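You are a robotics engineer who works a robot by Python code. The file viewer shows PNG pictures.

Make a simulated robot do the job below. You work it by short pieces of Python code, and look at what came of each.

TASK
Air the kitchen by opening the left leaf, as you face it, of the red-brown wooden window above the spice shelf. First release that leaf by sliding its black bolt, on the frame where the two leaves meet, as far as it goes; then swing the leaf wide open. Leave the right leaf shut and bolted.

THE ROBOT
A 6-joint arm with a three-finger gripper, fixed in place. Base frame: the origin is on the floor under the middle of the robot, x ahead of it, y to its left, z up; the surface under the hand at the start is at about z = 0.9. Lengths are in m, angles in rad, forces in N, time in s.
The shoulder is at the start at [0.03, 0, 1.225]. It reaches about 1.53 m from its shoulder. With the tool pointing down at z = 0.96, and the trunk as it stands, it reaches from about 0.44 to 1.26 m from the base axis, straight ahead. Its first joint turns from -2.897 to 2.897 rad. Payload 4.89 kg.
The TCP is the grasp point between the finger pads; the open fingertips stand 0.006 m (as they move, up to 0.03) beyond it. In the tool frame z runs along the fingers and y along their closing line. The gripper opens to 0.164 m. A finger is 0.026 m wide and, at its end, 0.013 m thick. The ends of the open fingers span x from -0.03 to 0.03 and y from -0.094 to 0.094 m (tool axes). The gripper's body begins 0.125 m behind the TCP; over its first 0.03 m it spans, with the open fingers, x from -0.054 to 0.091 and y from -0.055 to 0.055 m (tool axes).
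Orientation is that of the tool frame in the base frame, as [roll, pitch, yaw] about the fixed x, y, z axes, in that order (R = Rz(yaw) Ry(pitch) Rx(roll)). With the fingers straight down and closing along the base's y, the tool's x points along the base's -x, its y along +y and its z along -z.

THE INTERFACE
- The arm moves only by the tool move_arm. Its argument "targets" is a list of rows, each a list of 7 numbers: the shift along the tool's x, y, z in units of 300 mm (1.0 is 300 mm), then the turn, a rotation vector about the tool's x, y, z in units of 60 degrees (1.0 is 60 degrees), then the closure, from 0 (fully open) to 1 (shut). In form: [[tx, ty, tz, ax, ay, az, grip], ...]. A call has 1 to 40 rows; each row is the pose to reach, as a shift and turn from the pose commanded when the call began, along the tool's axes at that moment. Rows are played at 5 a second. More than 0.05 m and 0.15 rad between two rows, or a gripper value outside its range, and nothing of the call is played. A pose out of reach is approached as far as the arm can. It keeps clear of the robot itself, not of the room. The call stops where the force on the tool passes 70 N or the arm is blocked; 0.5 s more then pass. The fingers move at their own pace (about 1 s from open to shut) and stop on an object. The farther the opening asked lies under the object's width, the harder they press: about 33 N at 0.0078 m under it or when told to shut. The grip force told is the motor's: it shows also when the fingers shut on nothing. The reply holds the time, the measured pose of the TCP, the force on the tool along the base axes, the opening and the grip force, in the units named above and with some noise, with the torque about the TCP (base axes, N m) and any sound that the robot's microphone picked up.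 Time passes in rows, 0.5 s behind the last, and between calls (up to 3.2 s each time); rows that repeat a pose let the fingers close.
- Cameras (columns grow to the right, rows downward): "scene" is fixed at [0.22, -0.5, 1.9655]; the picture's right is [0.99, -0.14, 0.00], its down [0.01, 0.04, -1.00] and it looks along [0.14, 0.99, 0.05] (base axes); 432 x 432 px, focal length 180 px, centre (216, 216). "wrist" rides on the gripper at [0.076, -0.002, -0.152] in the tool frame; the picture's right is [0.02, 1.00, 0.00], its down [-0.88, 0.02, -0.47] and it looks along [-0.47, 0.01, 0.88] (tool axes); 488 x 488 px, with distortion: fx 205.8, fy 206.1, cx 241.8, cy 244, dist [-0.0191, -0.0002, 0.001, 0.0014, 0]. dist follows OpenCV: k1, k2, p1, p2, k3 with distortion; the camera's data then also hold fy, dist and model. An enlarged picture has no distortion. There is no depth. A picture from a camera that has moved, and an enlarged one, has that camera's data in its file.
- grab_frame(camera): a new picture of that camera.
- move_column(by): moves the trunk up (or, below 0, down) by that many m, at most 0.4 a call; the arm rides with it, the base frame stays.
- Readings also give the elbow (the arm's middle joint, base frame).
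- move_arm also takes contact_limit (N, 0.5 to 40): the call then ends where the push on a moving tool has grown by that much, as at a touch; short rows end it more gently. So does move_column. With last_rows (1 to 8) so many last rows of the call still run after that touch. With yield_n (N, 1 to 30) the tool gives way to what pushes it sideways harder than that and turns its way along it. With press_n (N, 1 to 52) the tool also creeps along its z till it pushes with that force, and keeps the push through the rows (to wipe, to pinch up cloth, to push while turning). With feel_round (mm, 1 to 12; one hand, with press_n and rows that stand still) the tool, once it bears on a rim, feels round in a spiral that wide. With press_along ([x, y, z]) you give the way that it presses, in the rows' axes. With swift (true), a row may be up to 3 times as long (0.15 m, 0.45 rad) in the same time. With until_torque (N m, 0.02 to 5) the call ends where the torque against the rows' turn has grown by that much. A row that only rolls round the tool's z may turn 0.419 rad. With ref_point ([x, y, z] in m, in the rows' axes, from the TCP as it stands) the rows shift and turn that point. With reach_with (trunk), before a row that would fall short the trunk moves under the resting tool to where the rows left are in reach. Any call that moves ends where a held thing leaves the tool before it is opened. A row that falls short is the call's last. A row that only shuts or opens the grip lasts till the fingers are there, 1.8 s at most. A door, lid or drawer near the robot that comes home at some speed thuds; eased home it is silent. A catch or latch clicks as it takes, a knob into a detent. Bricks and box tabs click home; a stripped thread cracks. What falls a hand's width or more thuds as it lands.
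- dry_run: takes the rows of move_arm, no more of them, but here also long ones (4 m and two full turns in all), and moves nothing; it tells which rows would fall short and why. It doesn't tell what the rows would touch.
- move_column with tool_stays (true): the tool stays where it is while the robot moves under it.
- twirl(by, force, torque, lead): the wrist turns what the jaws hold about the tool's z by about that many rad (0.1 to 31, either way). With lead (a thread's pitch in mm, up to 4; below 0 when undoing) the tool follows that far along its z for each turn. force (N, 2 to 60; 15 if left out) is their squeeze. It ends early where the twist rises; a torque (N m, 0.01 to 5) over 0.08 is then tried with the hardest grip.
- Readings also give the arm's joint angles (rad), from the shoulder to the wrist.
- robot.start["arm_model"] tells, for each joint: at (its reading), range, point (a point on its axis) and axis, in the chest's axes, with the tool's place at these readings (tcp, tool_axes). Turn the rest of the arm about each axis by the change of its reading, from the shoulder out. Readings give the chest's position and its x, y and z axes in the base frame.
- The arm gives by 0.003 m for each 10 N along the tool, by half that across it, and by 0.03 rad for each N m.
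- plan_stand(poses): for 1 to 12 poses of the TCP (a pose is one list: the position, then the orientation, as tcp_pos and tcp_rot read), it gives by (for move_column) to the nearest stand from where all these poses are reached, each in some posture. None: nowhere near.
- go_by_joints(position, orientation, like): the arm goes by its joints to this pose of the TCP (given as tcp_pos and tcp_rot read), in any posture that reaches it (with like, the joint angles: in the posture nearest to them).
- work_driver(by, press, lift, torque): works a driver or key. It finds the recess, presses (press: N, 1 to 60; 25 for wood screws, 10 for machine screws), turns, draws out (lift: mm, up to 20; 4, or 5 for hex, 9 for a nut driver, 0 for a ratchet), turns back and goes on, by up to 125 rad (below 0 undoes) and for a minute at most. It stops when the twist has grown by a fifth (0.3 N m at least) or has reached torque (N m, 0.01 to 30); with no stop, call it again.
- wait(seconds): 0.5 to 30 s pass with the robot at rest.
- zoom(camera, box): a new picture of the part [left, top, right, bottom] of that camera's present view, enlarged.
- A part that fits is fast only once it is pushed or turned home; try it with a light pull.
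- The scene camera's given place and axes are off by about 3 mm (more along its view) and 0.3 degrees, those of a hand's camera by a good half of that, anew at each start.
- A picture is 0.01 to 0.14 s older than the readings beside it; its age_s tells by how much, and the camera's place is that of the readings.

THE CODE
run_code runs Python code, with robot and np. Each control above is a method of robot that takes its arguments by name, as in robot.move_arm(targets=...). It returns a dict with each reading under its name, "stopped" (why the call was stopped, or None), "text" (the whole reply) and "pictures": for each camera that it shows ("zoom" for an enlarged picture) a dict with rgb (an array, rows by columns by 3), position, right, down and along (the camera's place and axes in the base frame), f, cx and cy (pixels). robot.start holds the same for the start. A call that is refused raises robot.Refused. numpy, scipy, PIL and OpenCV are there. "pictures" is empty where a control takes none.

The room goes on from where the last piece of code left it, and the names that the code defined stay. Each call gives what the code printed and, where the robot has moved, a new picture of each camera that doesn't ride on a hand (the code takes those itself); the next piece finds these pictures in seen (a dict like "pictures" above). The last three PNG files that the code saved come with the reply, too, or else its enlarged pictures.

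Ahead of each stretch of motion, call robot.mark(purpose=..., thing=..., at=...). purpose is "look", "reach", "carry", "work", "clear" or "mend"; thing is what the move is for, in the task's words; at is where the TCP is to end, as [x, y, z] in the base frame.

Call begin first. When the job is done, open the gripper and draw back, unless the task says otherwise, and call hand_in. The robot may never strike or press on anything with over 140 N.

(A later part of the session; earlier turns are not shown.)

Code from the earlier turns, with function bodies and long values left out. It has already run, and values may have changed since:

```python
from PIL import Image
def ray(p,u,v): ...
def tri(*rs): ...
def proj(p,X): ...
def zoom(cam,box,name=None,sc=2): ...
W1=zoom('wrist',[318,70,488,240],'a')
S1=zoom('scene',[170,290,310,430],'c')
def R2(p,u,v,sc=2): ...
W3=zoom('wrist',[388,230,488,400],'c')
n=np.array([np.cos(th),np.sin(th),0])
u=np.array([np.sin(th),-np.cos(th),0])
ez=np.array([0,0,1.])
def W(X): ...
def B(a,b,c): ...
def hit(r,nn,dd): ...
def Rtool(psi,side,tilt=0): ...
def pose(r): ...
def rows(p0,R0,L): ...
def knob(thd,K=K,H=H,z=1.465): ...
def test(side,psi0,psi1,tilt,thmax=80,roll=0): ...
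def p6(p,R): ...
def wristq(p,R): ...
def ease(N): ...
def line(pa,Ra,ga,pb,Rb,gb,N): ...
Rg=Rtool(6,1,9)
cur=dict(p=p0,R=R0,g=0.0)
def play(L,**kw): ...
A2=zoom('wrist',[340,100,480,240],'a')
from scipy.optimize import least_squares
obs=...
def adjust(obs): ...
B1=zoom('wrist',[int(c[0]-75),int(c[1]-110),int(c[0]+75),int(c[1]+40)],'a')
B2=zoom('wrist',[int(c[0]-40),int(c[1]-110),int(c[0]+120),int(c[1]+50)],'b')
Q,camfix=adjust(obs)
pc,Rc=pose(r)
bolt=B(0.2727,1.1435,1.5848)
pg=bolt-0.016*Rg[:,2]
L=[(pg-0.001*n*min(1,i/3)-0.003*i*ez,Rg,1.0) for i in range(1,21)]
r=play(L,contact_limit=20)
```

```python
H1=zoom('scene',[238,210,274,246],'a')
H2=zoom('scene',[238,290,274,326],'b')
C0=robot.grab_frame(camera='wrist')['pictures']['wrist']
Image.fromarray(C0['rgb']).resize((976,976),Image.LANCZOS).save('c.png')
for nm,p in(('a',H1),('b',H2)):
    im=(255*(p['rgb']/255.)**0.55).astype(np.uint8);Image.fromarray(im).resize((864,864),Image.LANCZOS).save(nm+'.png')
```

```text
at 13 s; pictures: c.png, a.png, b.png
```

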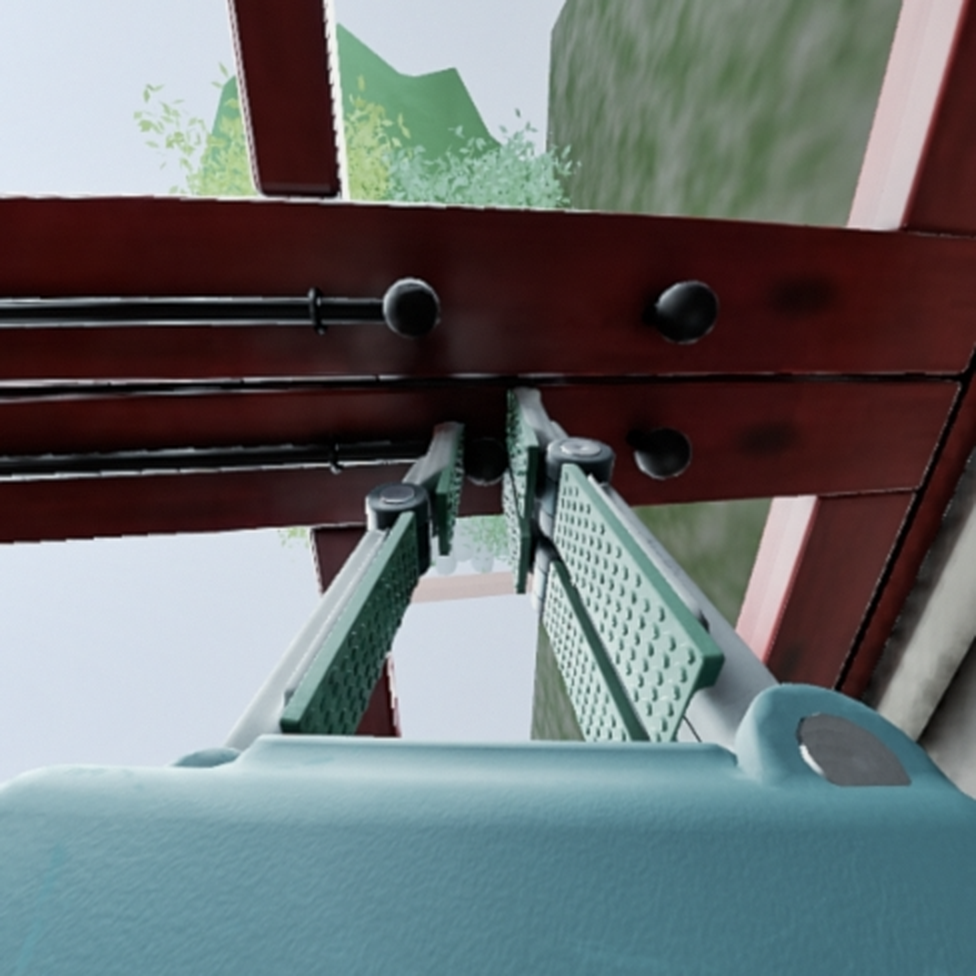

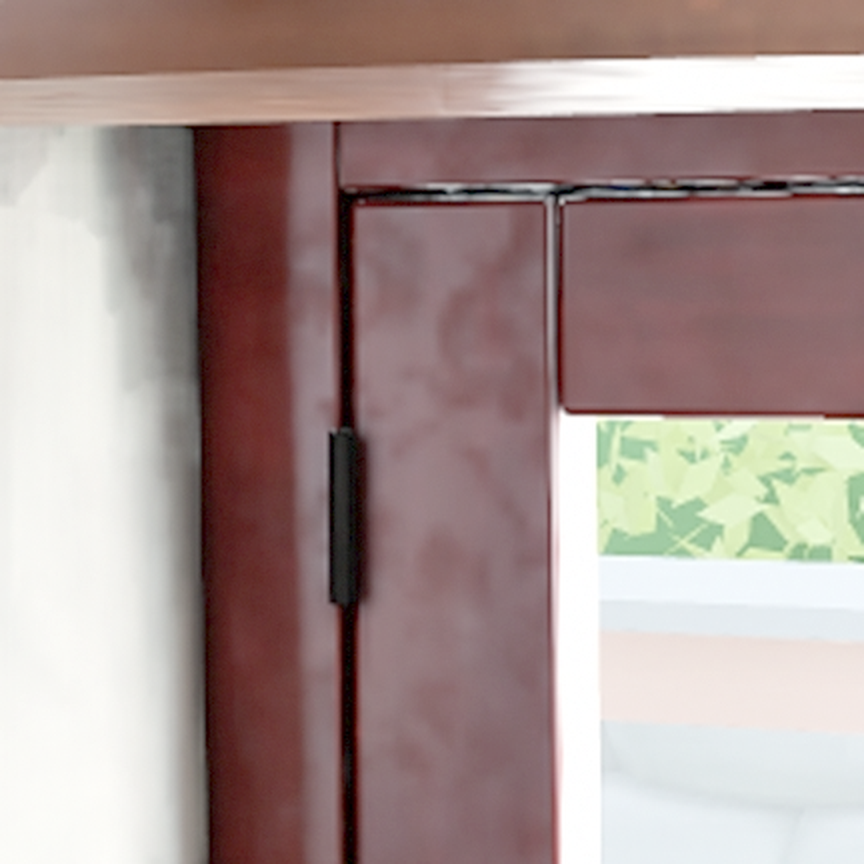

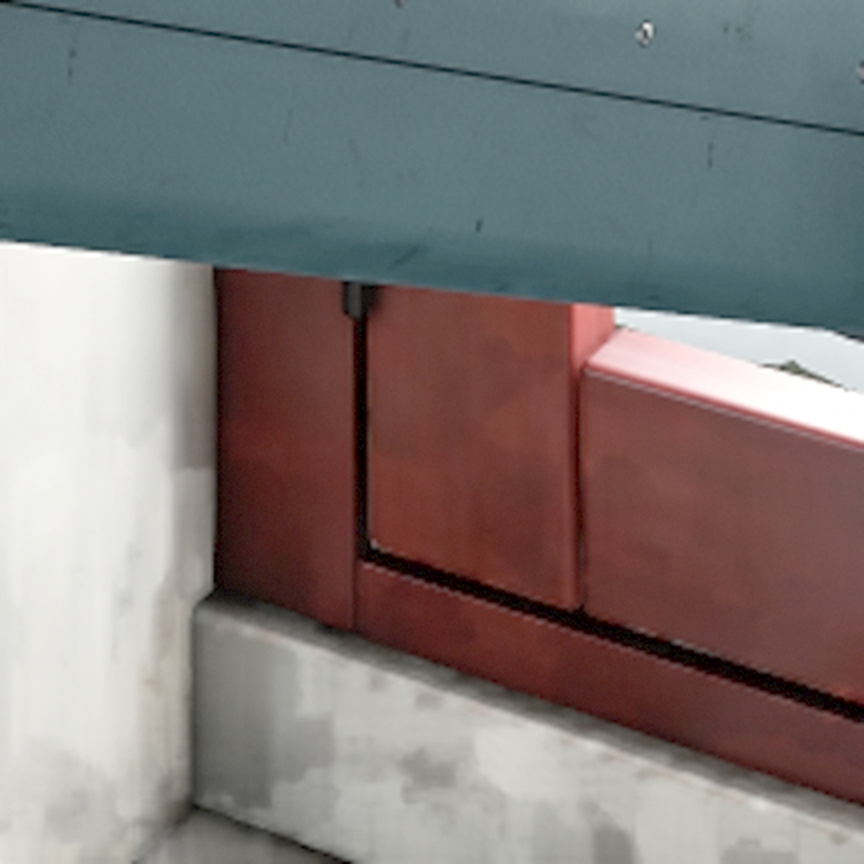

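```python
def RF(v,p,a,b): return ray(camfix(v,p),(a+0.5)/2,(b+0.5)/2)
print('hinge tri',W(tri(RF('s',H2,357,316),RF('w0',W3,880,217))[0]))
print('glass corner',W(tri(RF('s',H2,582,370),RF('w0',W3,746,292))[0]))
for dd in(1.168,1.172,1.176):
    print(dd,'hinge',W(hit(RF('s',H1,342,515),n,dd)),W(hit(RF('s',H2,357,300),n,dd)),'corner',W(hit(RF('s',H2,370,545),n,dd+0.003)))
print('corner by z',W(hit(RF('s',H2,370,545),ez,1.245)))
print('leaf bottom',W(hit(RF('w1',A2,560,680),n,1.1775)),W(hit(RF('w2',B2,895,810),n,1.177)))
rf=tri(RF('s',S1,343,442),RF('w0',W1,322,543));print('roll',W(rf[0]),rf[1])
print('handle',W(tri(RF('s',S1,360,195),RF('w0',W1,762,700))[0]))
print('crate',W(tri(RF('w0',W1,201,585),RF('s',S1,384,524))[0]),W(tri(RF('w0',W1,372,843),RF('s',S1,504,372))[0]))
pc,Rc=cur['p'],Rg
kt=np.array([0,0,0.0185]);k0=pc+Rc@kt;print(W(k0))
H=np.array([-0.158,1.172])
def arc(ts,psis,tilt=9,g=1.0):
    L=[]
    for i,(t,ps) in enumerate(zip(ts,psis)):
        R=Rtool(ps,1,tilt if np.isscalar(tilt) else tilt[i]);L.append((knob(t,W(k0)[:2],H,k0[2])-R@kt,R,g))
    return L
for thm,ps1 in[(75,45),(75,40),(78,40),(78,35),(80,40),(80,35),(80,30),(82,30)]:
    ts=np.linspace(0,thm,31)[1:]
    print(thm,ps1,robot.dry_run(targets=rows(pc,Rc,arc(ts,6+(ps1-6)*ts/thm)))['text'][:150],wristq(*arc([thm],[ps1])[0][:2]))
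```

```text
hinge tri [-0.1538  1.16    1.3249]
glass corner [-0.0784  1.1684  1.3241]
1.168 hinge [-0.1566  1.168   1.9011] [-0.1577  1.168   1.3264] corner [-0.1554  1.171   1.245 ]
1.172 hinge [-0.1586  1.172   1.9009] [-0.1597  1.172   1.3245] corner [-0.1573  1.175   1.2429]
1.176 hinge [-0.1606  1.176   1.9007] [-0.1617  1.176   1.3227] corner [-0.1593  1.179   1.2408]
corner by z [-0.1554  1.171   1.245 ]
leaf bottom [0.2633 1.1775 1.243 ] [0.2233 1.177  1.247 ]
roll [-0.0845  0.6662  1.1913] [0.0021729455007340015, 0.002172945500734044]
handle [-0.1687  0.8257  1.3158]
crate [-0.0347  0.6583  1.1488] [-0.0383  0.8983  1.1459]
[0.2729 1.1431 1.5562]
75 45 every row is in reach (array([ 76.4, -80.8,  77.1,  -2.1]), array([-0.2947,  0.528 ,  1.6056]))
75 40 every row is in reach (array([ 75.7, -80.5,  71.4,  -3. ]), array([-0.2747,  0.5096,  1.6056]))
78 40 would fall short: row 30 (row 30: the arm would meet the robot's body; short by 0.005 m and 0.0 rad; no clear posture reaches the last pose from here; (array([ 77.8, -80.6,  73.5,  -2.7]), array([-0.297 ,  0.5058,  1.6056]))
78 35 every row is in reach (array([ 76.9, -80.3,  67.7,  -3.7]), array([-0.2754,  0.4892,  1.6056]))
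80 40 would fall short: row 30 (row 30: the arm would meet the robot's body; short by 0.018 m and 0.017 rad; no clear posture reaches the last pose from her (array([ 79.1, -80.7,  74.8,  -2.5]), array([-0.3119,  0.5039,  1.6056]))
80 35 would fall short: row 30 (row 30: the arm would meet the robot's body; short by 0.008 m and 0.0 rad; no clear posture reaches the last pose from here; (array([ 78.3, -80.4,  69. ,  -3.5]), array([-0.2904,  0.4874,  1.6056]))
80 30 every row is in reach (array([ 77.1, -79.9,  62.9,  -4.6]), array([-0.2674,  0.4728,  1.6056]))
82 30 would fall short: row 30 (row 30: the arm would meet the robot's body; short by 0.011 m and 0.0 rad; no clear posture reaches the last pose from here; (array([ 78.5, -80. ,  64.3,  -4.4]), array([-0.2825,  0.4714,  1.6056]))
at 13 s; pictures: scene
```

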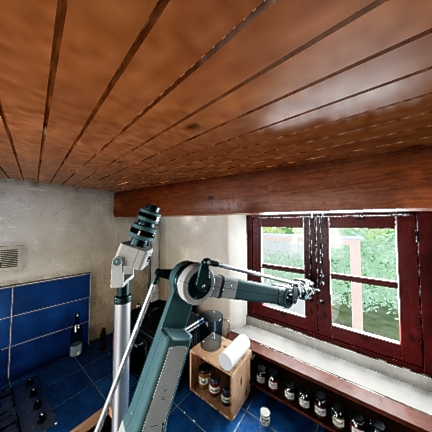

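```python
H=np.array([-0.1575,1.170])
psi=lambda t:6+34*np.asarray(t)/77
robot.mark(purpose='work',thing="the window's left leaf",at=list(map(float,arc([77],[40])[0][0])))
cur['R']=Rg
ts=np.r_[0.2,0.5,np.arange(1,12.1,0.6)]
r=play(arc(ts,psi(ts)),contact_limit=25)
def report(r,t):
    pm,Rm=pose(r);k=W(pm+Rm@kt);d=k[:2]-H;rad=d/np.linalg.norm(d);F=W(np.array(r['ft_force']))
    d0=W(k0)[:2]-H
    print('knob',k,'radius',np.linalg.norm(d),'vs',np.linalg.norm(d0),'angle',np.degrees(np.arctan2(d0[1],d0[0])-np.arctan2(d[1],d[0])),'Frad',F[:2]@rad,'Ftan',F[:2]@[rad[1],-rad[0]],'Fz',F[2])
report(r,ts[-1])
C3=zoom('wrist',[135,120,315,300],'a')
SE=zoom('scene',[200,190,400,390],'b')
```

```text
time: 18.1
tcp_pos: [0.9203, 0.5462, 1.5582]
tcp_rot: [-1.722, 0.002, -0.99]
ft_force: [-2.4, 1.1, 4.2]
moment: [0.2, -0.24, -0.07]
width: 0.0206
gripper_force: 32.8
joint angles: [-0.536, 0.239, 0.0, 1.941, 0.284, 0.157, -1.857]
elbow: [0.1516, 0.0727, 1.8007]
joints allow a turn about the tool's z of: [4.887, -1.222]
trunk travel left (down, up): [-0.272, 0.118]
chest position: [0.0004, -0.0002, 1.2265]
chest axes: [[1.0, 0.0, 0.0002], [0.0, 1.0, 0.0], [-0.0002, 0.0, 1.0]]
W [0.2555 1.0392 1.5582] cmd [0.2548 1.0377 1.5591] F [-2.4668 -0.9408  4.2   ]
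knob [0.259  1.0572 1.5554] radius 0.4315044495714963 vs 0.4312398056766096 angle 11.57746666668688 Frad -2.1350879716649342 Ftan 1.552934716352145 Fz 4.2
at 18 s; pictures: scene, a.png, b.png
```

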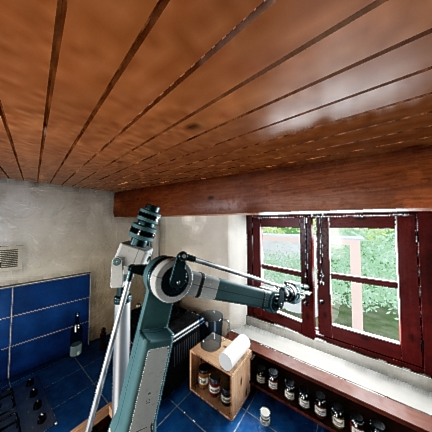

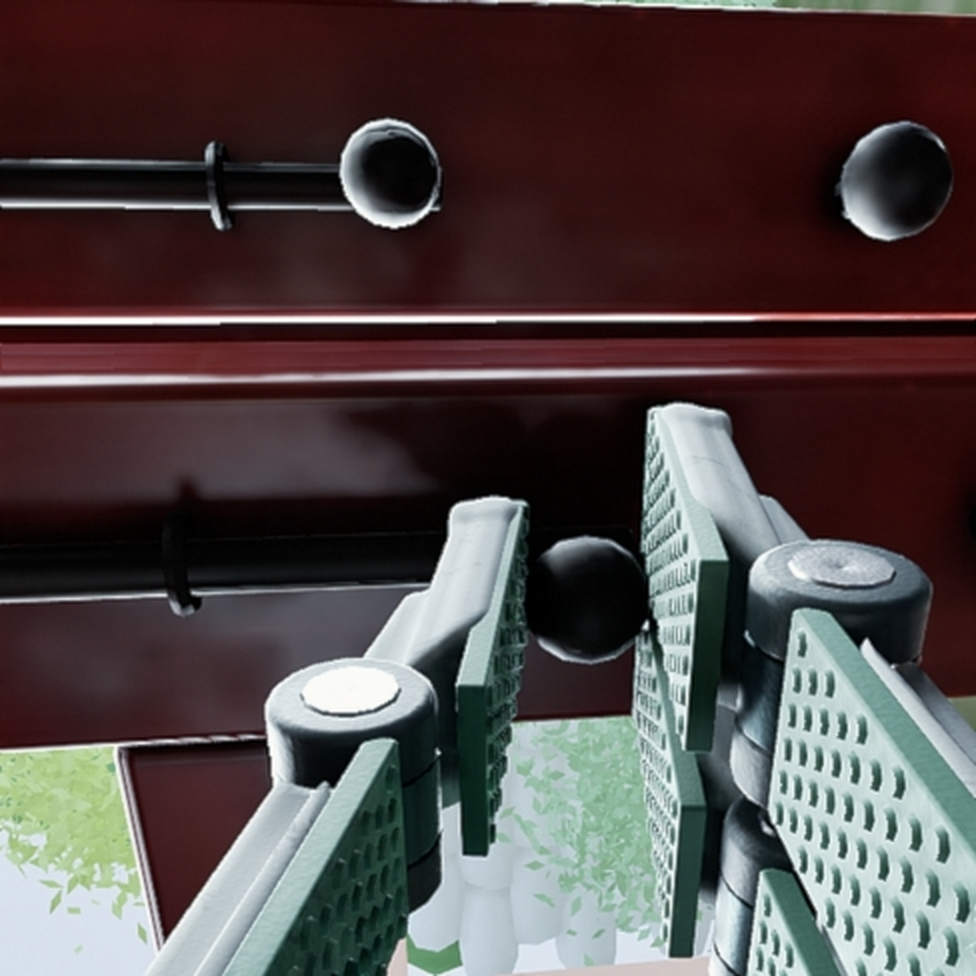

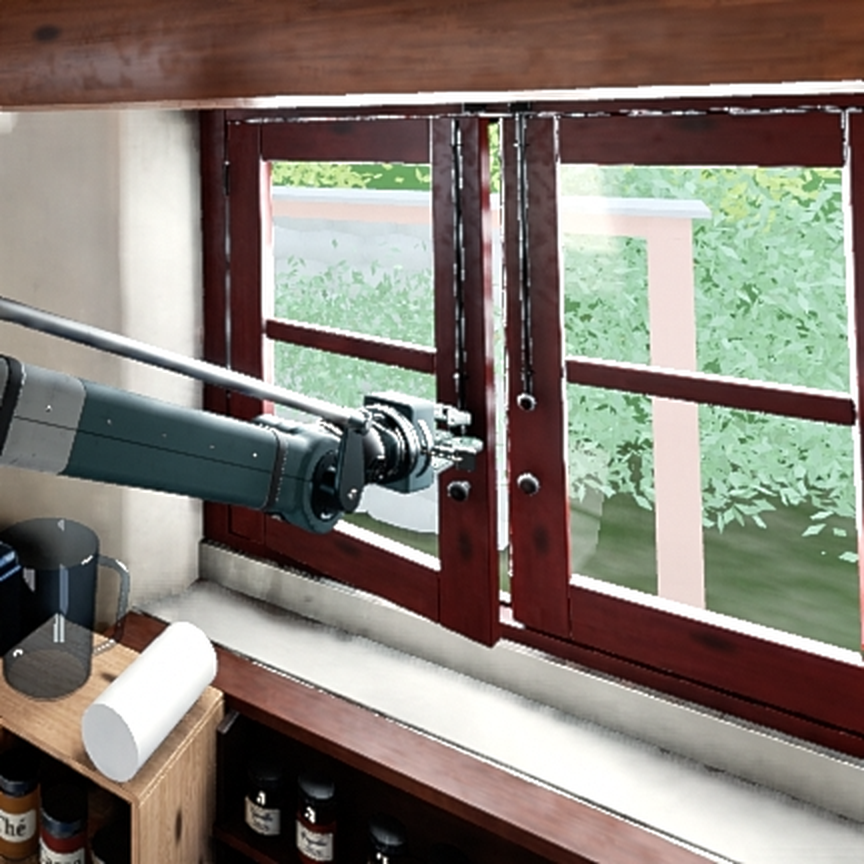

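```python
H=np.array([-0.158,1.172])
t0=ts[-1];ts=t0+(50-t0)*ease(22)
r=play(arc(ts,psi(ts)))
report(r,ts[-1])
C3=zoom('wrist',[135,120,315,300],'a')
SE=zoom('scene',[170,190,370,390],'b')
C0=robot.grab_frame(camera='wrist')['pictures']['wrist']
Image.fromarray(C0['rgb']).resize((976,976),Image.LANCZOS).save('c.png')
```

```text
time: 22.7
tcp_pos: [0.6393, 0.4983, 1.5583]
tcp_rot: [-1.727, 0.001, -1.298]
ft_force: [0.2, -9.5, 0.3]
moment: [0.09, 0.0, -0.32]
width: 0.0206
gripper_force: 32.6
joint angles: [-0.909, -0.126, 0.0, 1.962, -1.311, 0.649, -0.206]
elbow: [-0.0142, -0.0564, 1.8097]
joints allow a turn about the tool's z of: [3.142, -2.793]
trunk travel left (down, up): [-0.272, 0.118]
chest position: [0.0005, -0.0002, 1.225]
chest axes: [[1.0, 0.0, -0.0001], [0.0, 1.0, 0.0005], [0.0001, -0.0005, 1.0]]
W [0.0927 0.8052 1.5583] cmd [0.0882 0.8072 1.5591] F [ 6.9161 -6.516   0.3   ]
knob [0.1015 0.8212 1.5554] radius 0.4363495044113147 vs 0.4318680585549248 angle 49.671249518742485 Frad 9.351542075211281 Ftan -1.6850388795375324 Fz 0.3
at 23 s; pictures: scene, a.png, b.png, c.png
```

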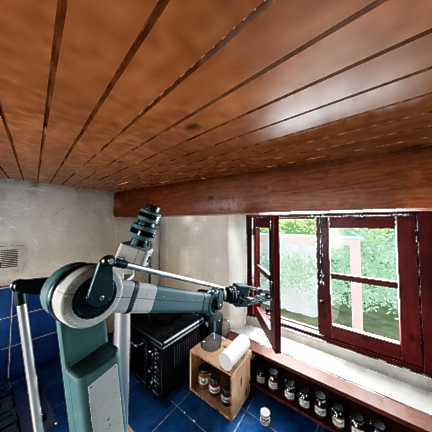

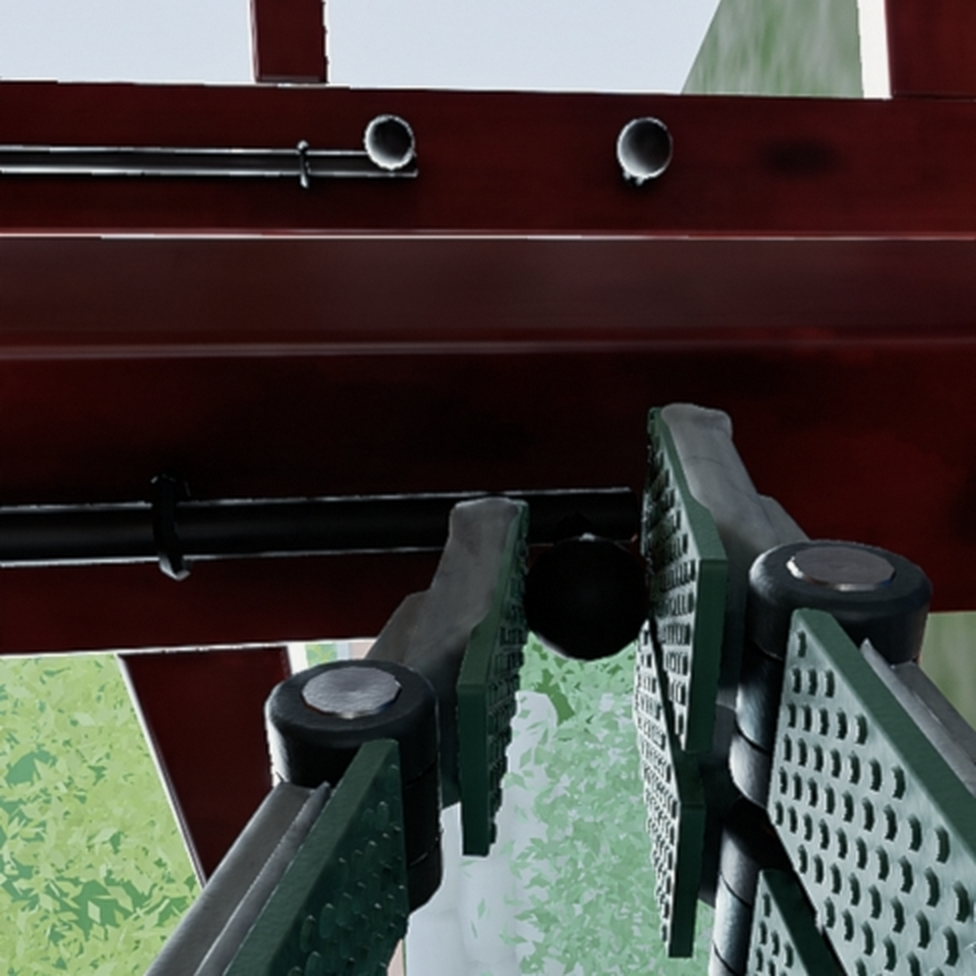

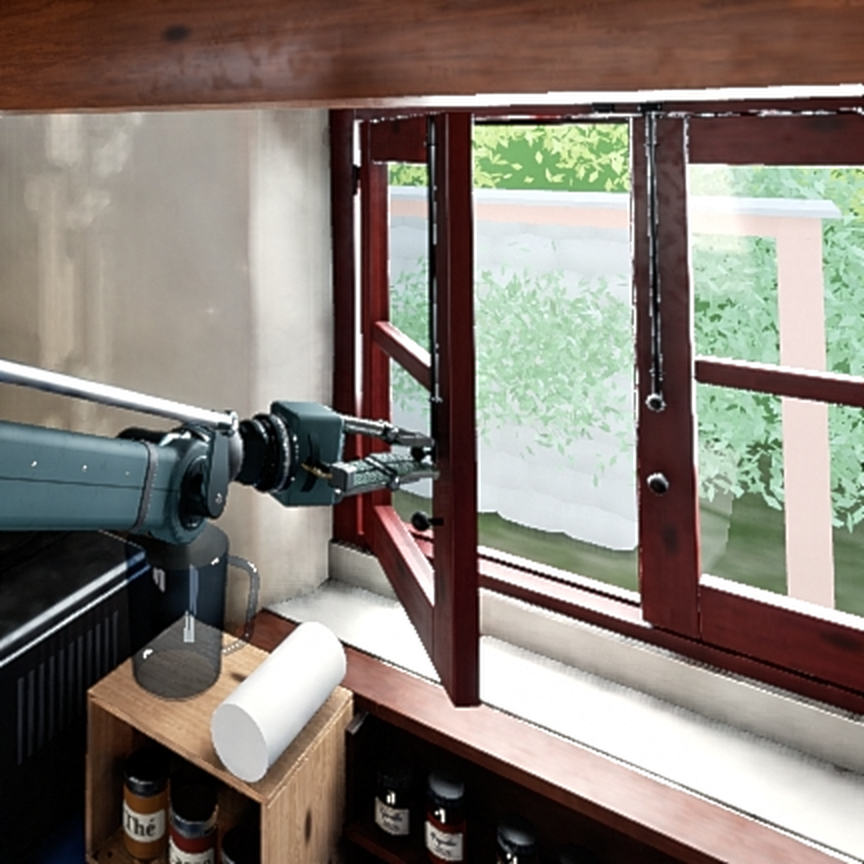

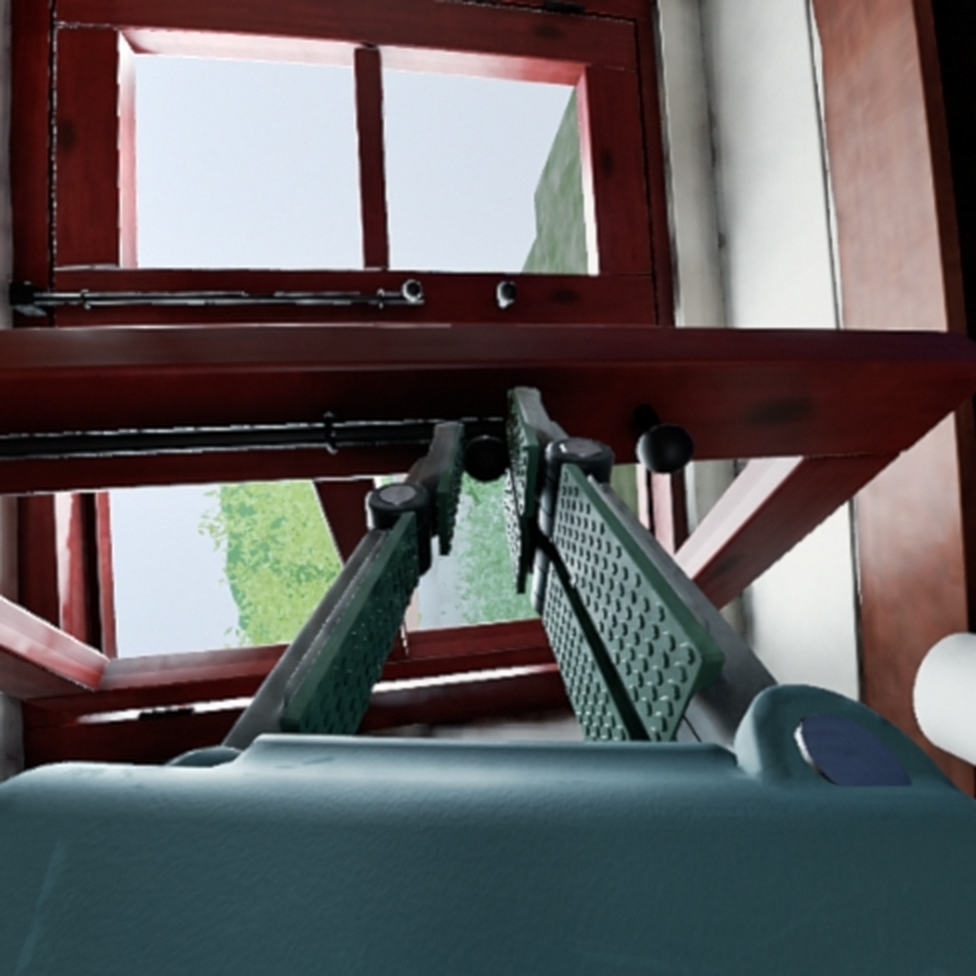

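```python
SR=zoom('scene',[214,316,286,388],'a')
CR=zoom('wrist',[428,300,488,400],'b')
print({k:v for k,v in CR.items() if k!='rgb'})
```

```text
{'position': array([0.5168, 0.3822, 1.5828]), 'right': array([-0.1442, -0.0609, -0.9877]), 'down': array([-0.6907,  0.7208,  0.0564]), 'along': array([ 0.7086,  0.6903, -0.146 ]), 'f': 959.1, 'cx': -745.3, 'cy': -263.8, 'age_s': 0.034}
at 23 s; pictures: a.png, b.png
```

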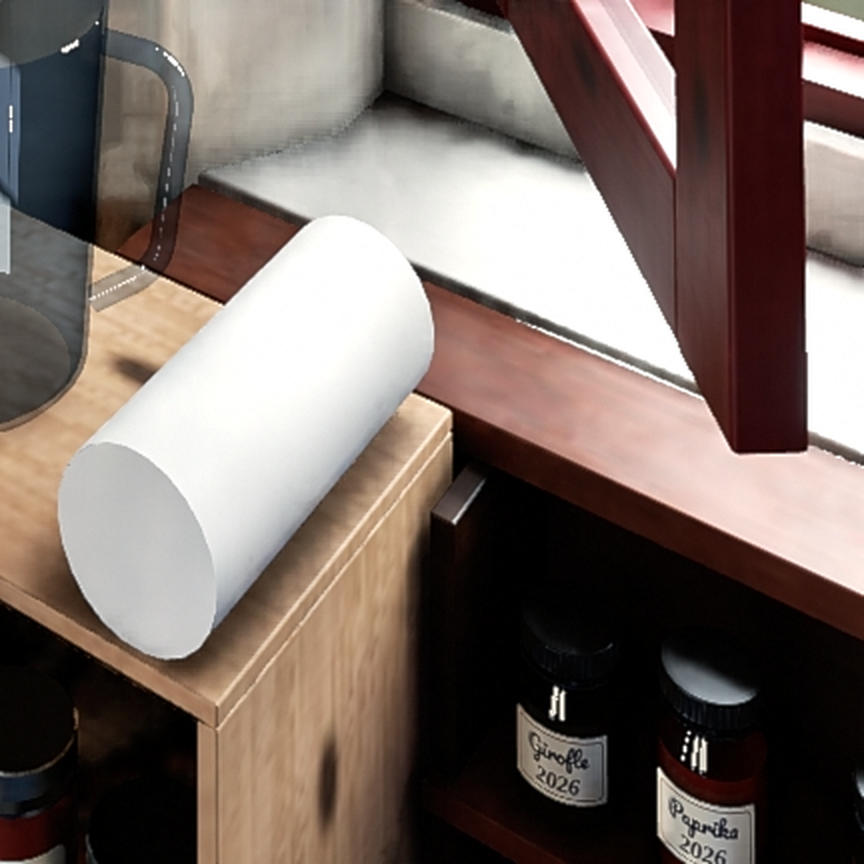

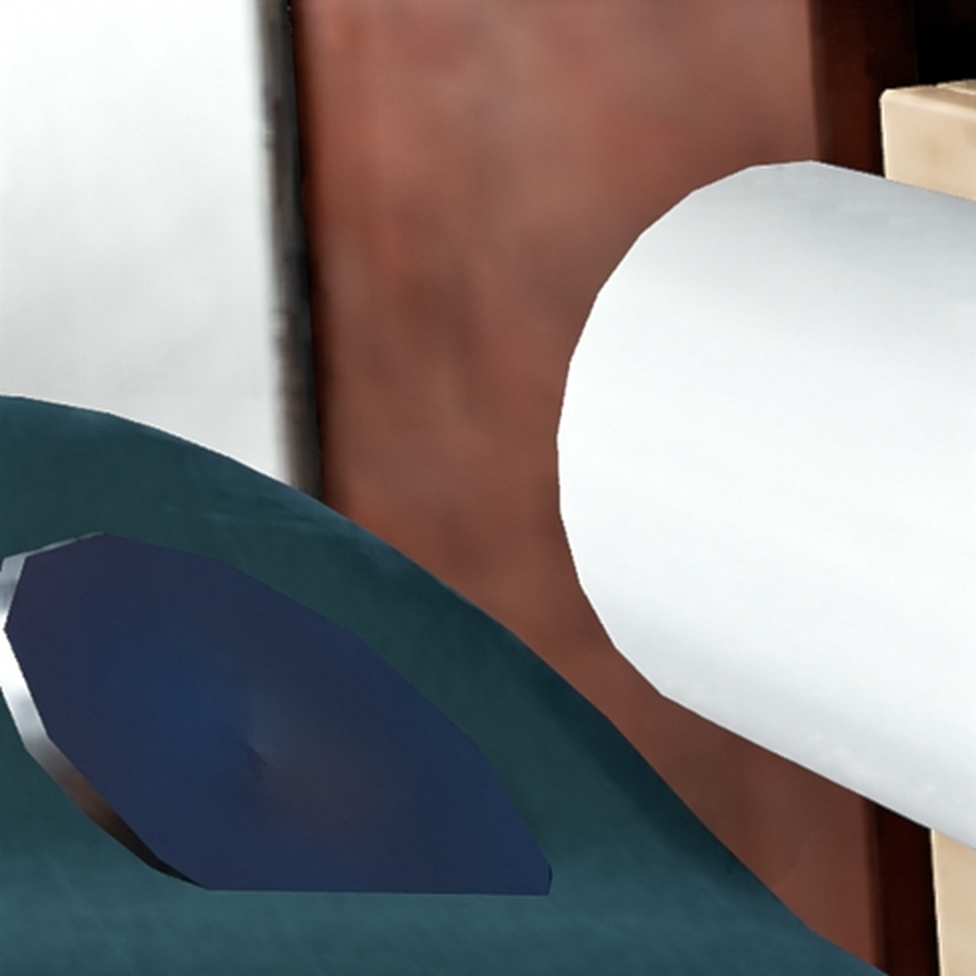

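```python
obs['TBR']=[('w0',W1,372,843),('s',SR,452,409),('w3',CR,881,97)]
obs['TFR']=[('w0',W1,201,585),('s',SR,217,707)]
obs['leafcorner']=[('s',SR,731,452)]+[]
del obs['leafcorner']
obs['boltR'].append(('w3',C3,389,142));obs['knobR'].append(('w3',C3,645,148));obs['knotR'].append(('w3',C3,800,156))
Q,camfix=adjust(obs)
front=[RF('s',SR,*a) for a in[(100,442),(59,510),(217,595),(168,659),(80,590),(170,480)]]+[RF('w0',W1,*a) for a in[(237,585),(262,601),(385,486),(406,502),(300,518),(340,571)]]
back=[RF('s',SR,*a) for a in[(335,215),(380,234),(420,280),(434,330)]]+[RF('w0',W1,*a) for a in[(435,858),(500,844),(550,808),(561,782)]]+[RF('w3',CR,*a) for a in[(557,440),(570,362),(640,236),(750,167),(580,582),(615,645)]]
def res(x):
    cu,cn,cz,rr,a,Ln=x;ax=np.cos(a)*n+np.sin(a)*u;c=B(cu,cn,cz);o=[]
    for rs,cc in((front,c),(back,c+Ln*ax)):
        for q in rs:o.append(np.linalg.norm(hit(q,ax,ax@cc)-cc)-rr)
    return o
f=least_squares(res,[-0.084,0.666,1.191,0.044,0,0.22]);print(np.round(f.x,4),np.round(f.fun,4),'top',f.x[2]+f.x[3])
print('leaf bottom',W(hit(RF('w1',A2,600,540),n,W(Q['midbot'])[1])),W(hit(RF('w1',A2,515,800),n,W(Q['midbot'])[1])))
# corner of the opened leaf: on the circle about the hinge
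o,d=RF('s',SR,731,452)
for z in(1.235,1.24,1.245,1.25):
    X=W(hit((o,d),ez,z));print(z,X,np.linalg.norm(X[:2]-np.array([0.1015,0.8212])))
def arc2(ts,psis,tilt=9,g=1.0):
    L=[]
    for (p,R,gg),t in zip(arc(ts,psis,tilt,g),ts):
        k=W(p+R@kt);rad=(k[:2]-H)/np.linalg.norm(k[:2]-H)
        e=np.interp(t,[50,53,77,85],[0.001,0.0045,0.0085,0.0098])
        L.append((p+e*B(*rad,0)-0.0008*ez*min(1,(t-50)/3),R,gg))
    return L
for thm,ps1,tl in[(77,38,9),(80,30,9),(82,24,9),(84,18,9),(82,28,20),(80,34,20)]:
    e=np.arange(1,21)/20;ts=50+(thm-50)*e
    L=arc2(ts,psi(50)+(ps1-psi(50))*e,9+(tl-9)*e)
    print(thm,ps1,robot.dry_run(targets=rows(cur['p'],cur['R'],L))['text'][:150],wristq(*L[-1][:2]))
```

```text
cost 18.531433101686755 [-0.0013 -0.003   0.0007 -0.0002  0.0019  0.0009  0.0001 -0.0011 -0.0019
 -0.0002 -0.     -0.0014]
boltL [0.2726 1.1428 1.5841] 0.0039
boltR [0.3367 1.1426 1.5842] 0.0028
knobL [0.2722 1.145  1.4646] 0.003
knobR [0.3365 1.1451 1.4643] 0.0024
midbot [0.3039 1.1766 1.243 ] 0.003
Rjoint [0.3804 1.1777 1.2427] 0.0027
Ljoint2 [0.2277 1.1756 1.2452] 0.0027
Rglass [0.3812 1.1824 1.3201] 0.003
Lglass [0.2261 1.1803 1.323 ] 0.0035
knotR [0.3466 1.1743 1.3788] 0.0028
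knotL [0.268  1.1753 1.3777] 0.0033
guideR1 [0.346  1.1678 1.6243] 0.003
guideR2 [0.3266 1.1683 1.624 ] 0.003
guideL2 [0.2627 1.1661 1.6245] 0.003
Rbot [0.7651 1.1798 1.239 ] 0.0064
Rjoint2 [0.6902 1.1811 1.2429] 0.0063
TFL [-0.3557  0.6597  1.1428] 0.0044
BFR [-0.0385  0.6641  0.9003] 0.0039
BFL [-0.3529  0.6572  0.9022] 0.0045
tile1 [-0.3391  0.5387  0.8985] 0.0034
tile2 [-0.0048  0.7597  0.9012] 0.0045
TBR [-0.0384  0.8997  1.1459] 0.0031
TFR [-0.0355  0.6592  1.147 ] 0.0032
[-0.0842  0.6651  1.1894  0.0448 -0.0064  0.2207] [ 0.0008 -0.0008  0.0004 -0.0007  0.0004  0.0004 -0.0003 -0.0001  0.0004
 -0.      0.0006  0.0001  0.0004 -0.001  -0.     -0.0007 -0.0008 -0.001
 -0.001  -0.0001  0.0006  0.0008  0.0008  0.0009  0.0001 -0.0001] top 1.2341795099798163
leaf bottom [0.2997 1.1766 1.2455] [0.2296 1.1766 1.245 ]
1.235 [0.1379 0.834  1.235 ] 0.03858497116754135
1.24 [0.1405 0.827  1.24  ] 0.039428923393874195
1.245 [0.143 0.82  1.245] 0.041517345772580386
1.25 [0.1456 0.8129 1.25  ] 0.044874268796271224
77 38 every row is in reach (array([ 77.1, -80.5,  70.8,  -3.2]), array([-0.2797,  0.4917,  1.6048]))
80 30 every row is in reach (array([ 77.5, -79.9,  63.4,  -4.6]), array([-0.2665,  0.4638,  1.6048]))
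82 24 every row is in reach (array([ 77.2, -79.3,  57.2,  -5.9]), array([-0.2527,  0.4473,  1.6048]))
84 18 every row is in reach (array([ 76.6, -78.3,  50.6,  -7.5]), array([-0.2376,  0.4344,  1.6048]))
82 28 every row is in reach (array([ 77. , -67.3,  62.5, -10.9]), array([-0.2652,  0.4702,  1.6633]))
80 34 every row is in reach (array([ 77. , -68.4,  68. ,  -8.4]), array([-0.2765,  0.4879,  1.6633]))
at 23 s; pictures: scene
```

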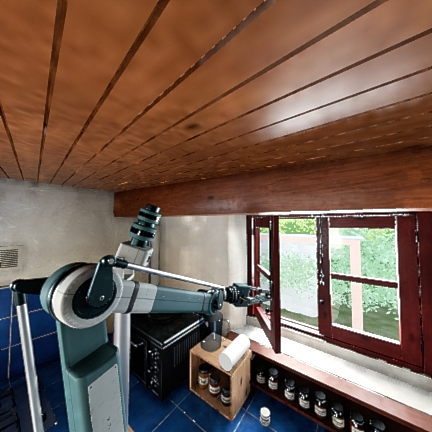

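```python
e=ease(24);ts=50+33*e
L=arc2(ts,psi(50)+(21-psi(50))*e)
print(robot.dry_run(targets=rows(cur['p'],cur['R'],L))['text'],wristq(*L[-1][:2]))
robot.mark(purpose='work',thing="the window's left leaf",at=list(map(float,L[-1][0])))
r=play(L)
report(r,ts[-1])
C4=zoom('wrist',[135,120,315,300],'a')
SE=zoom('scene',[150,190,350,390],'b')
C0=robot.grab_frame(camera='wrist')['pictures']['wrist']
Image.fromarray(C0['rgb']).resize((976,976),Image.LANCZOS).save('c.png')
```

```text
every row is in reach (array([ 76.9, -78.8,  54. ,  -6.6]), array([-0.2453,  0.4404,  1.6048]))
time: 27.7
tcp_pos: [0.4103, 0.5989, 1.5578]
tcp_rot: [-1.723, -0.002, -1.168]
ft_force: [-1.8, -2.1, 3.3]
moment: [0.06, -0.2, -0.13]
width: 0.0212
gripper_force: 32.8
joint angles: [-1.344, -0.187, 0.0, 1.951, -1.382, 0.951, -0.112]
elbow: [0.0041, -0.1087, 1.8066]
joints allow a turn about the tool's z of: [3.142, -2.793]
trunk travel left (down, up): [-0.272, 0.118]
chest position: [0.0002, 0.0002, 1.2251]
chest axes: [[1.0, 0.0, 0.0002], [0.0, 1.0, 0.0002], [-0.0002, -0.0002, 1.0]]
W [-0.1396  0.7124  1.5578] cmd [-0.1402  0.7143  1.5583] F [ 0.2362 -2.7558  3.3   ]
knob [-0.1329  0.7294  1.555 ] radius 0.4433111435549527 vs 0.4318680585549248 angle 82.91719300840863 Frad 2.764752742670609 Ftan -0.07978942220209563 Fz 3.3
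at 28 s; pictures: scene, a.png, b.png, c.png
```

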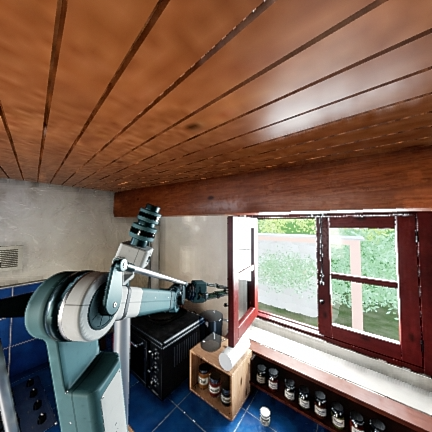

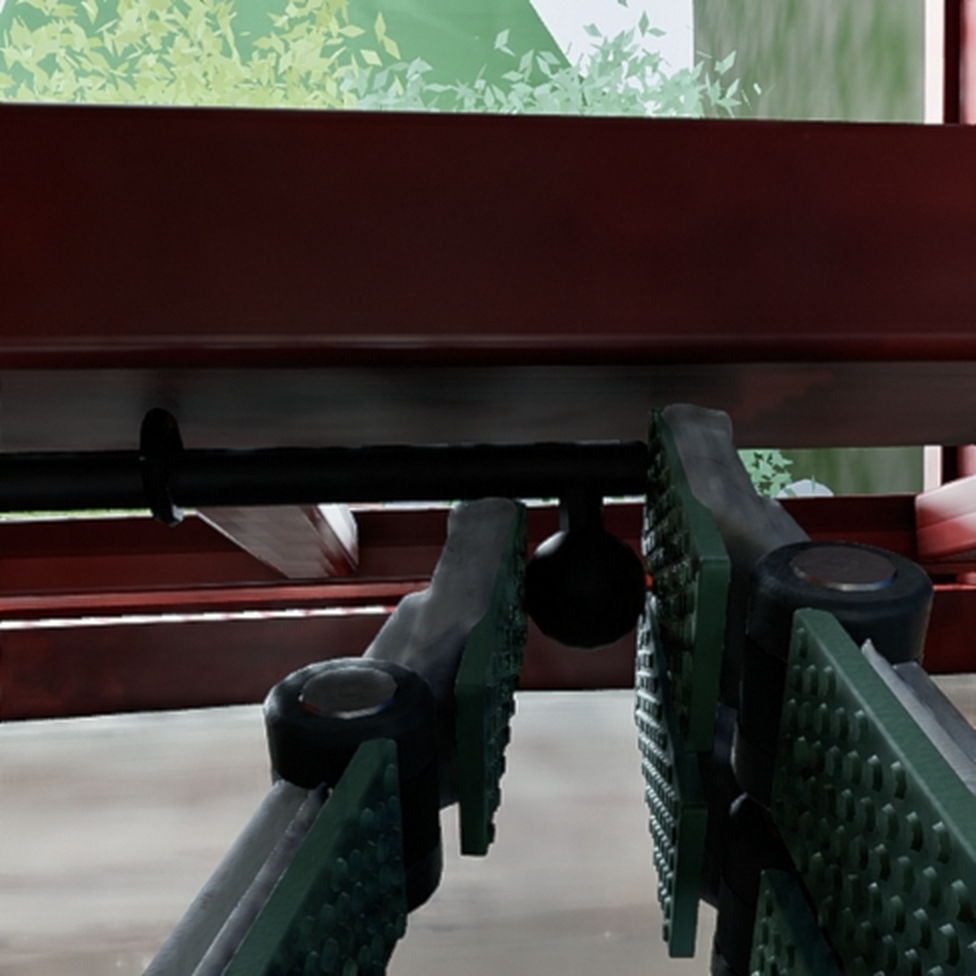

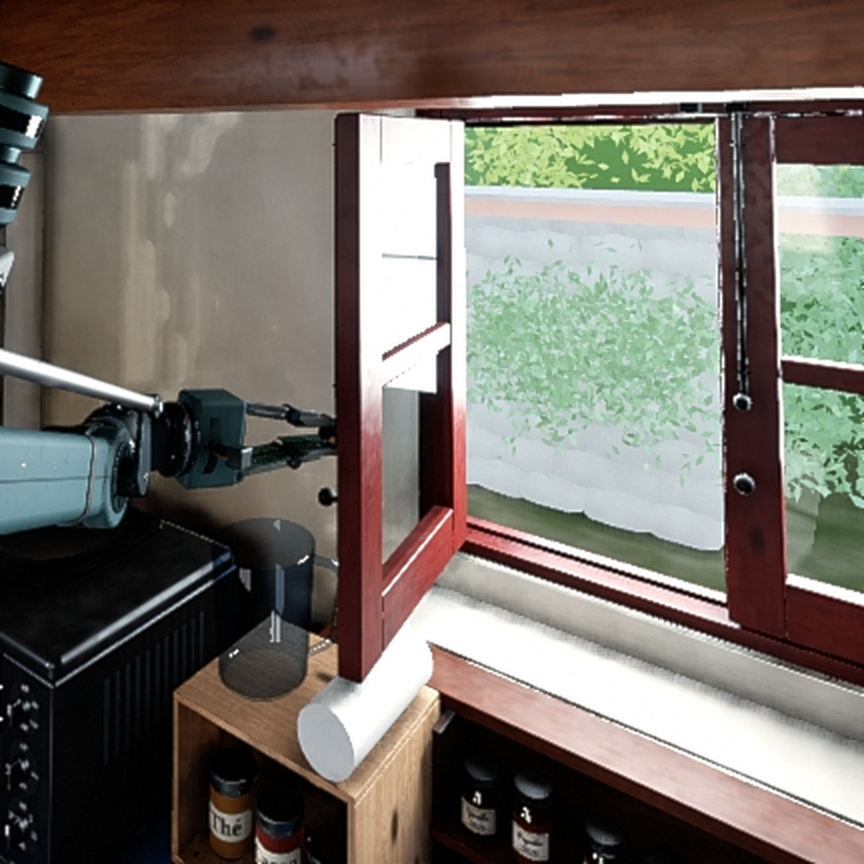

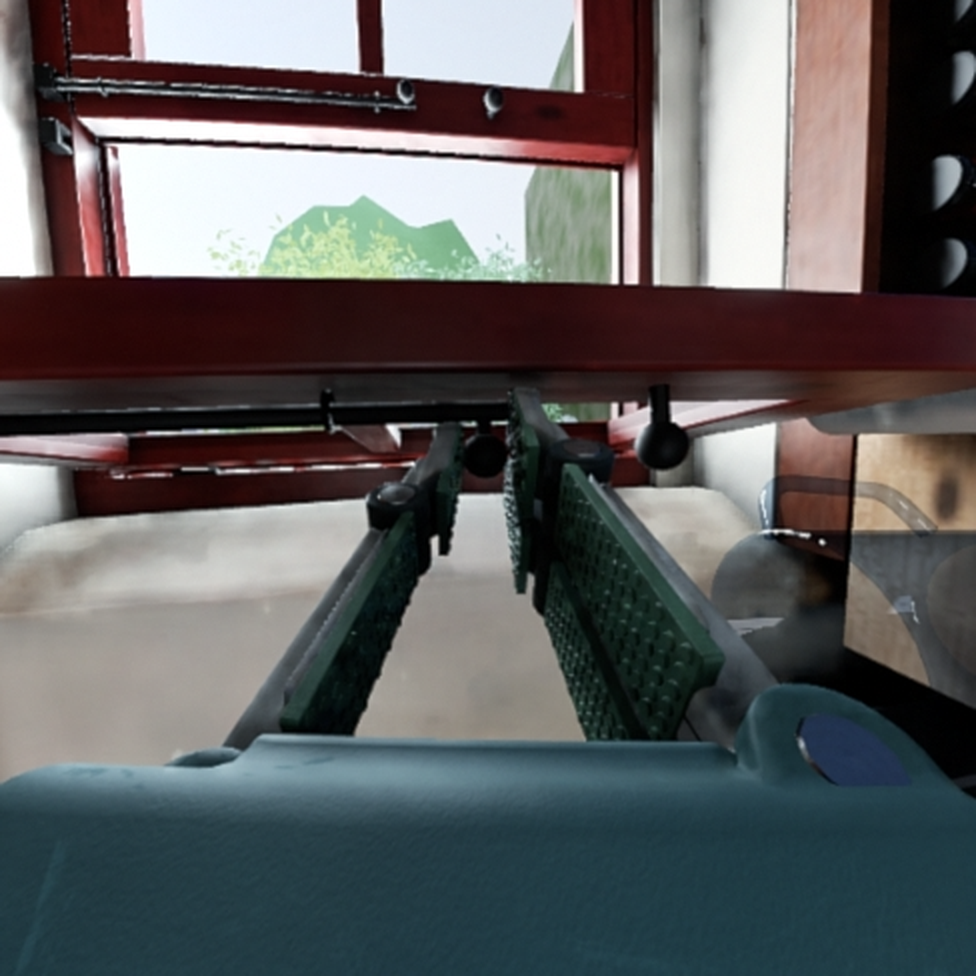

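```python
pa,Ra=cur['p'],cur['R'];wc=pa-0.297*Ra[:,2]
radv=np.array([wc[0]-0.03,wc[1],0]);radv/=np.linalg.norm(radv)
L=[(pa,Ra,0.73)]
for e in ease(12):
    R=Rtool(21-30*e,1,9)
    w_=wc-0.035*radv*e**2+0.04*ez*max(0,(e-0.35)/0.65)
    L.append((w_+0.297*R[:,2],R,0.73*(1-max(0,(e-0.5)/0.5))))
d=robot.dry_run(targets=rows(pa,Ra,L));print(d['text'],[W(x[0]) for x in L[::3]])
if 'every row' in d['text']:
    robot.mark(purpose='clear',thing="the window's left leaf",at=list(map(float,L[-1][0])))
    r=play(L)
    SE=zoom('scene',[150,190,390,430],'b')
    C0=robot.grab_frame(camera='wrist')['pictures']['wrist']
    Image.fromarray(C0['rgb']).resize((976,976),Image.LANCZOS).save('c.png')
    SF=zoom('scene',[200,265,250,315],'a')
```

```text
every row is in reach [array([-0.1402,  0.7143,  1.5583]), array([-0.1625,  0.7212,  1.5583]), array([-0.21  ,  0.7248,  1.5675]), array([-0.254 ,  0.7119,  1.5887]), array([-0.2724,  0.7006,  1.5983])]
time: 31.8
tcp_pos: [0.3101, 0.6862, 1.5966]
tcp_rot: [-1.727, 0.005, -0.642]
ft_force: [-0.2, -0.5, 0.1]
moment: [0.04, 0.0, -0.02]
width: 0.1638
gripper_force: 0.1
joint angles: [-1.34, -0.279, 0.0, 1.85, -1.192, 0.438, -0.34]
elbow: [-0.0089, -0.1569, 1.7933]
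joints allow a turn about the tool's z of: [3.316, -2.618]
trunk travel left (down, up): [-0.272, 0.118]
chest position: [-0.0, -0.0005, 1.2255]
chest axes: [[1.0, 0.0, 0.0], [0.0, 1.0, 0.0], [0.0, 0.0, 1.0]]
W [-0.2721  0.7021  1.5966] cmd [-0.2724  0.7006  1.5983] F [ 0.2164 -0.4931  0.1   ]
at 32 s; pictures: scene, b.png, c.png, a.png
```

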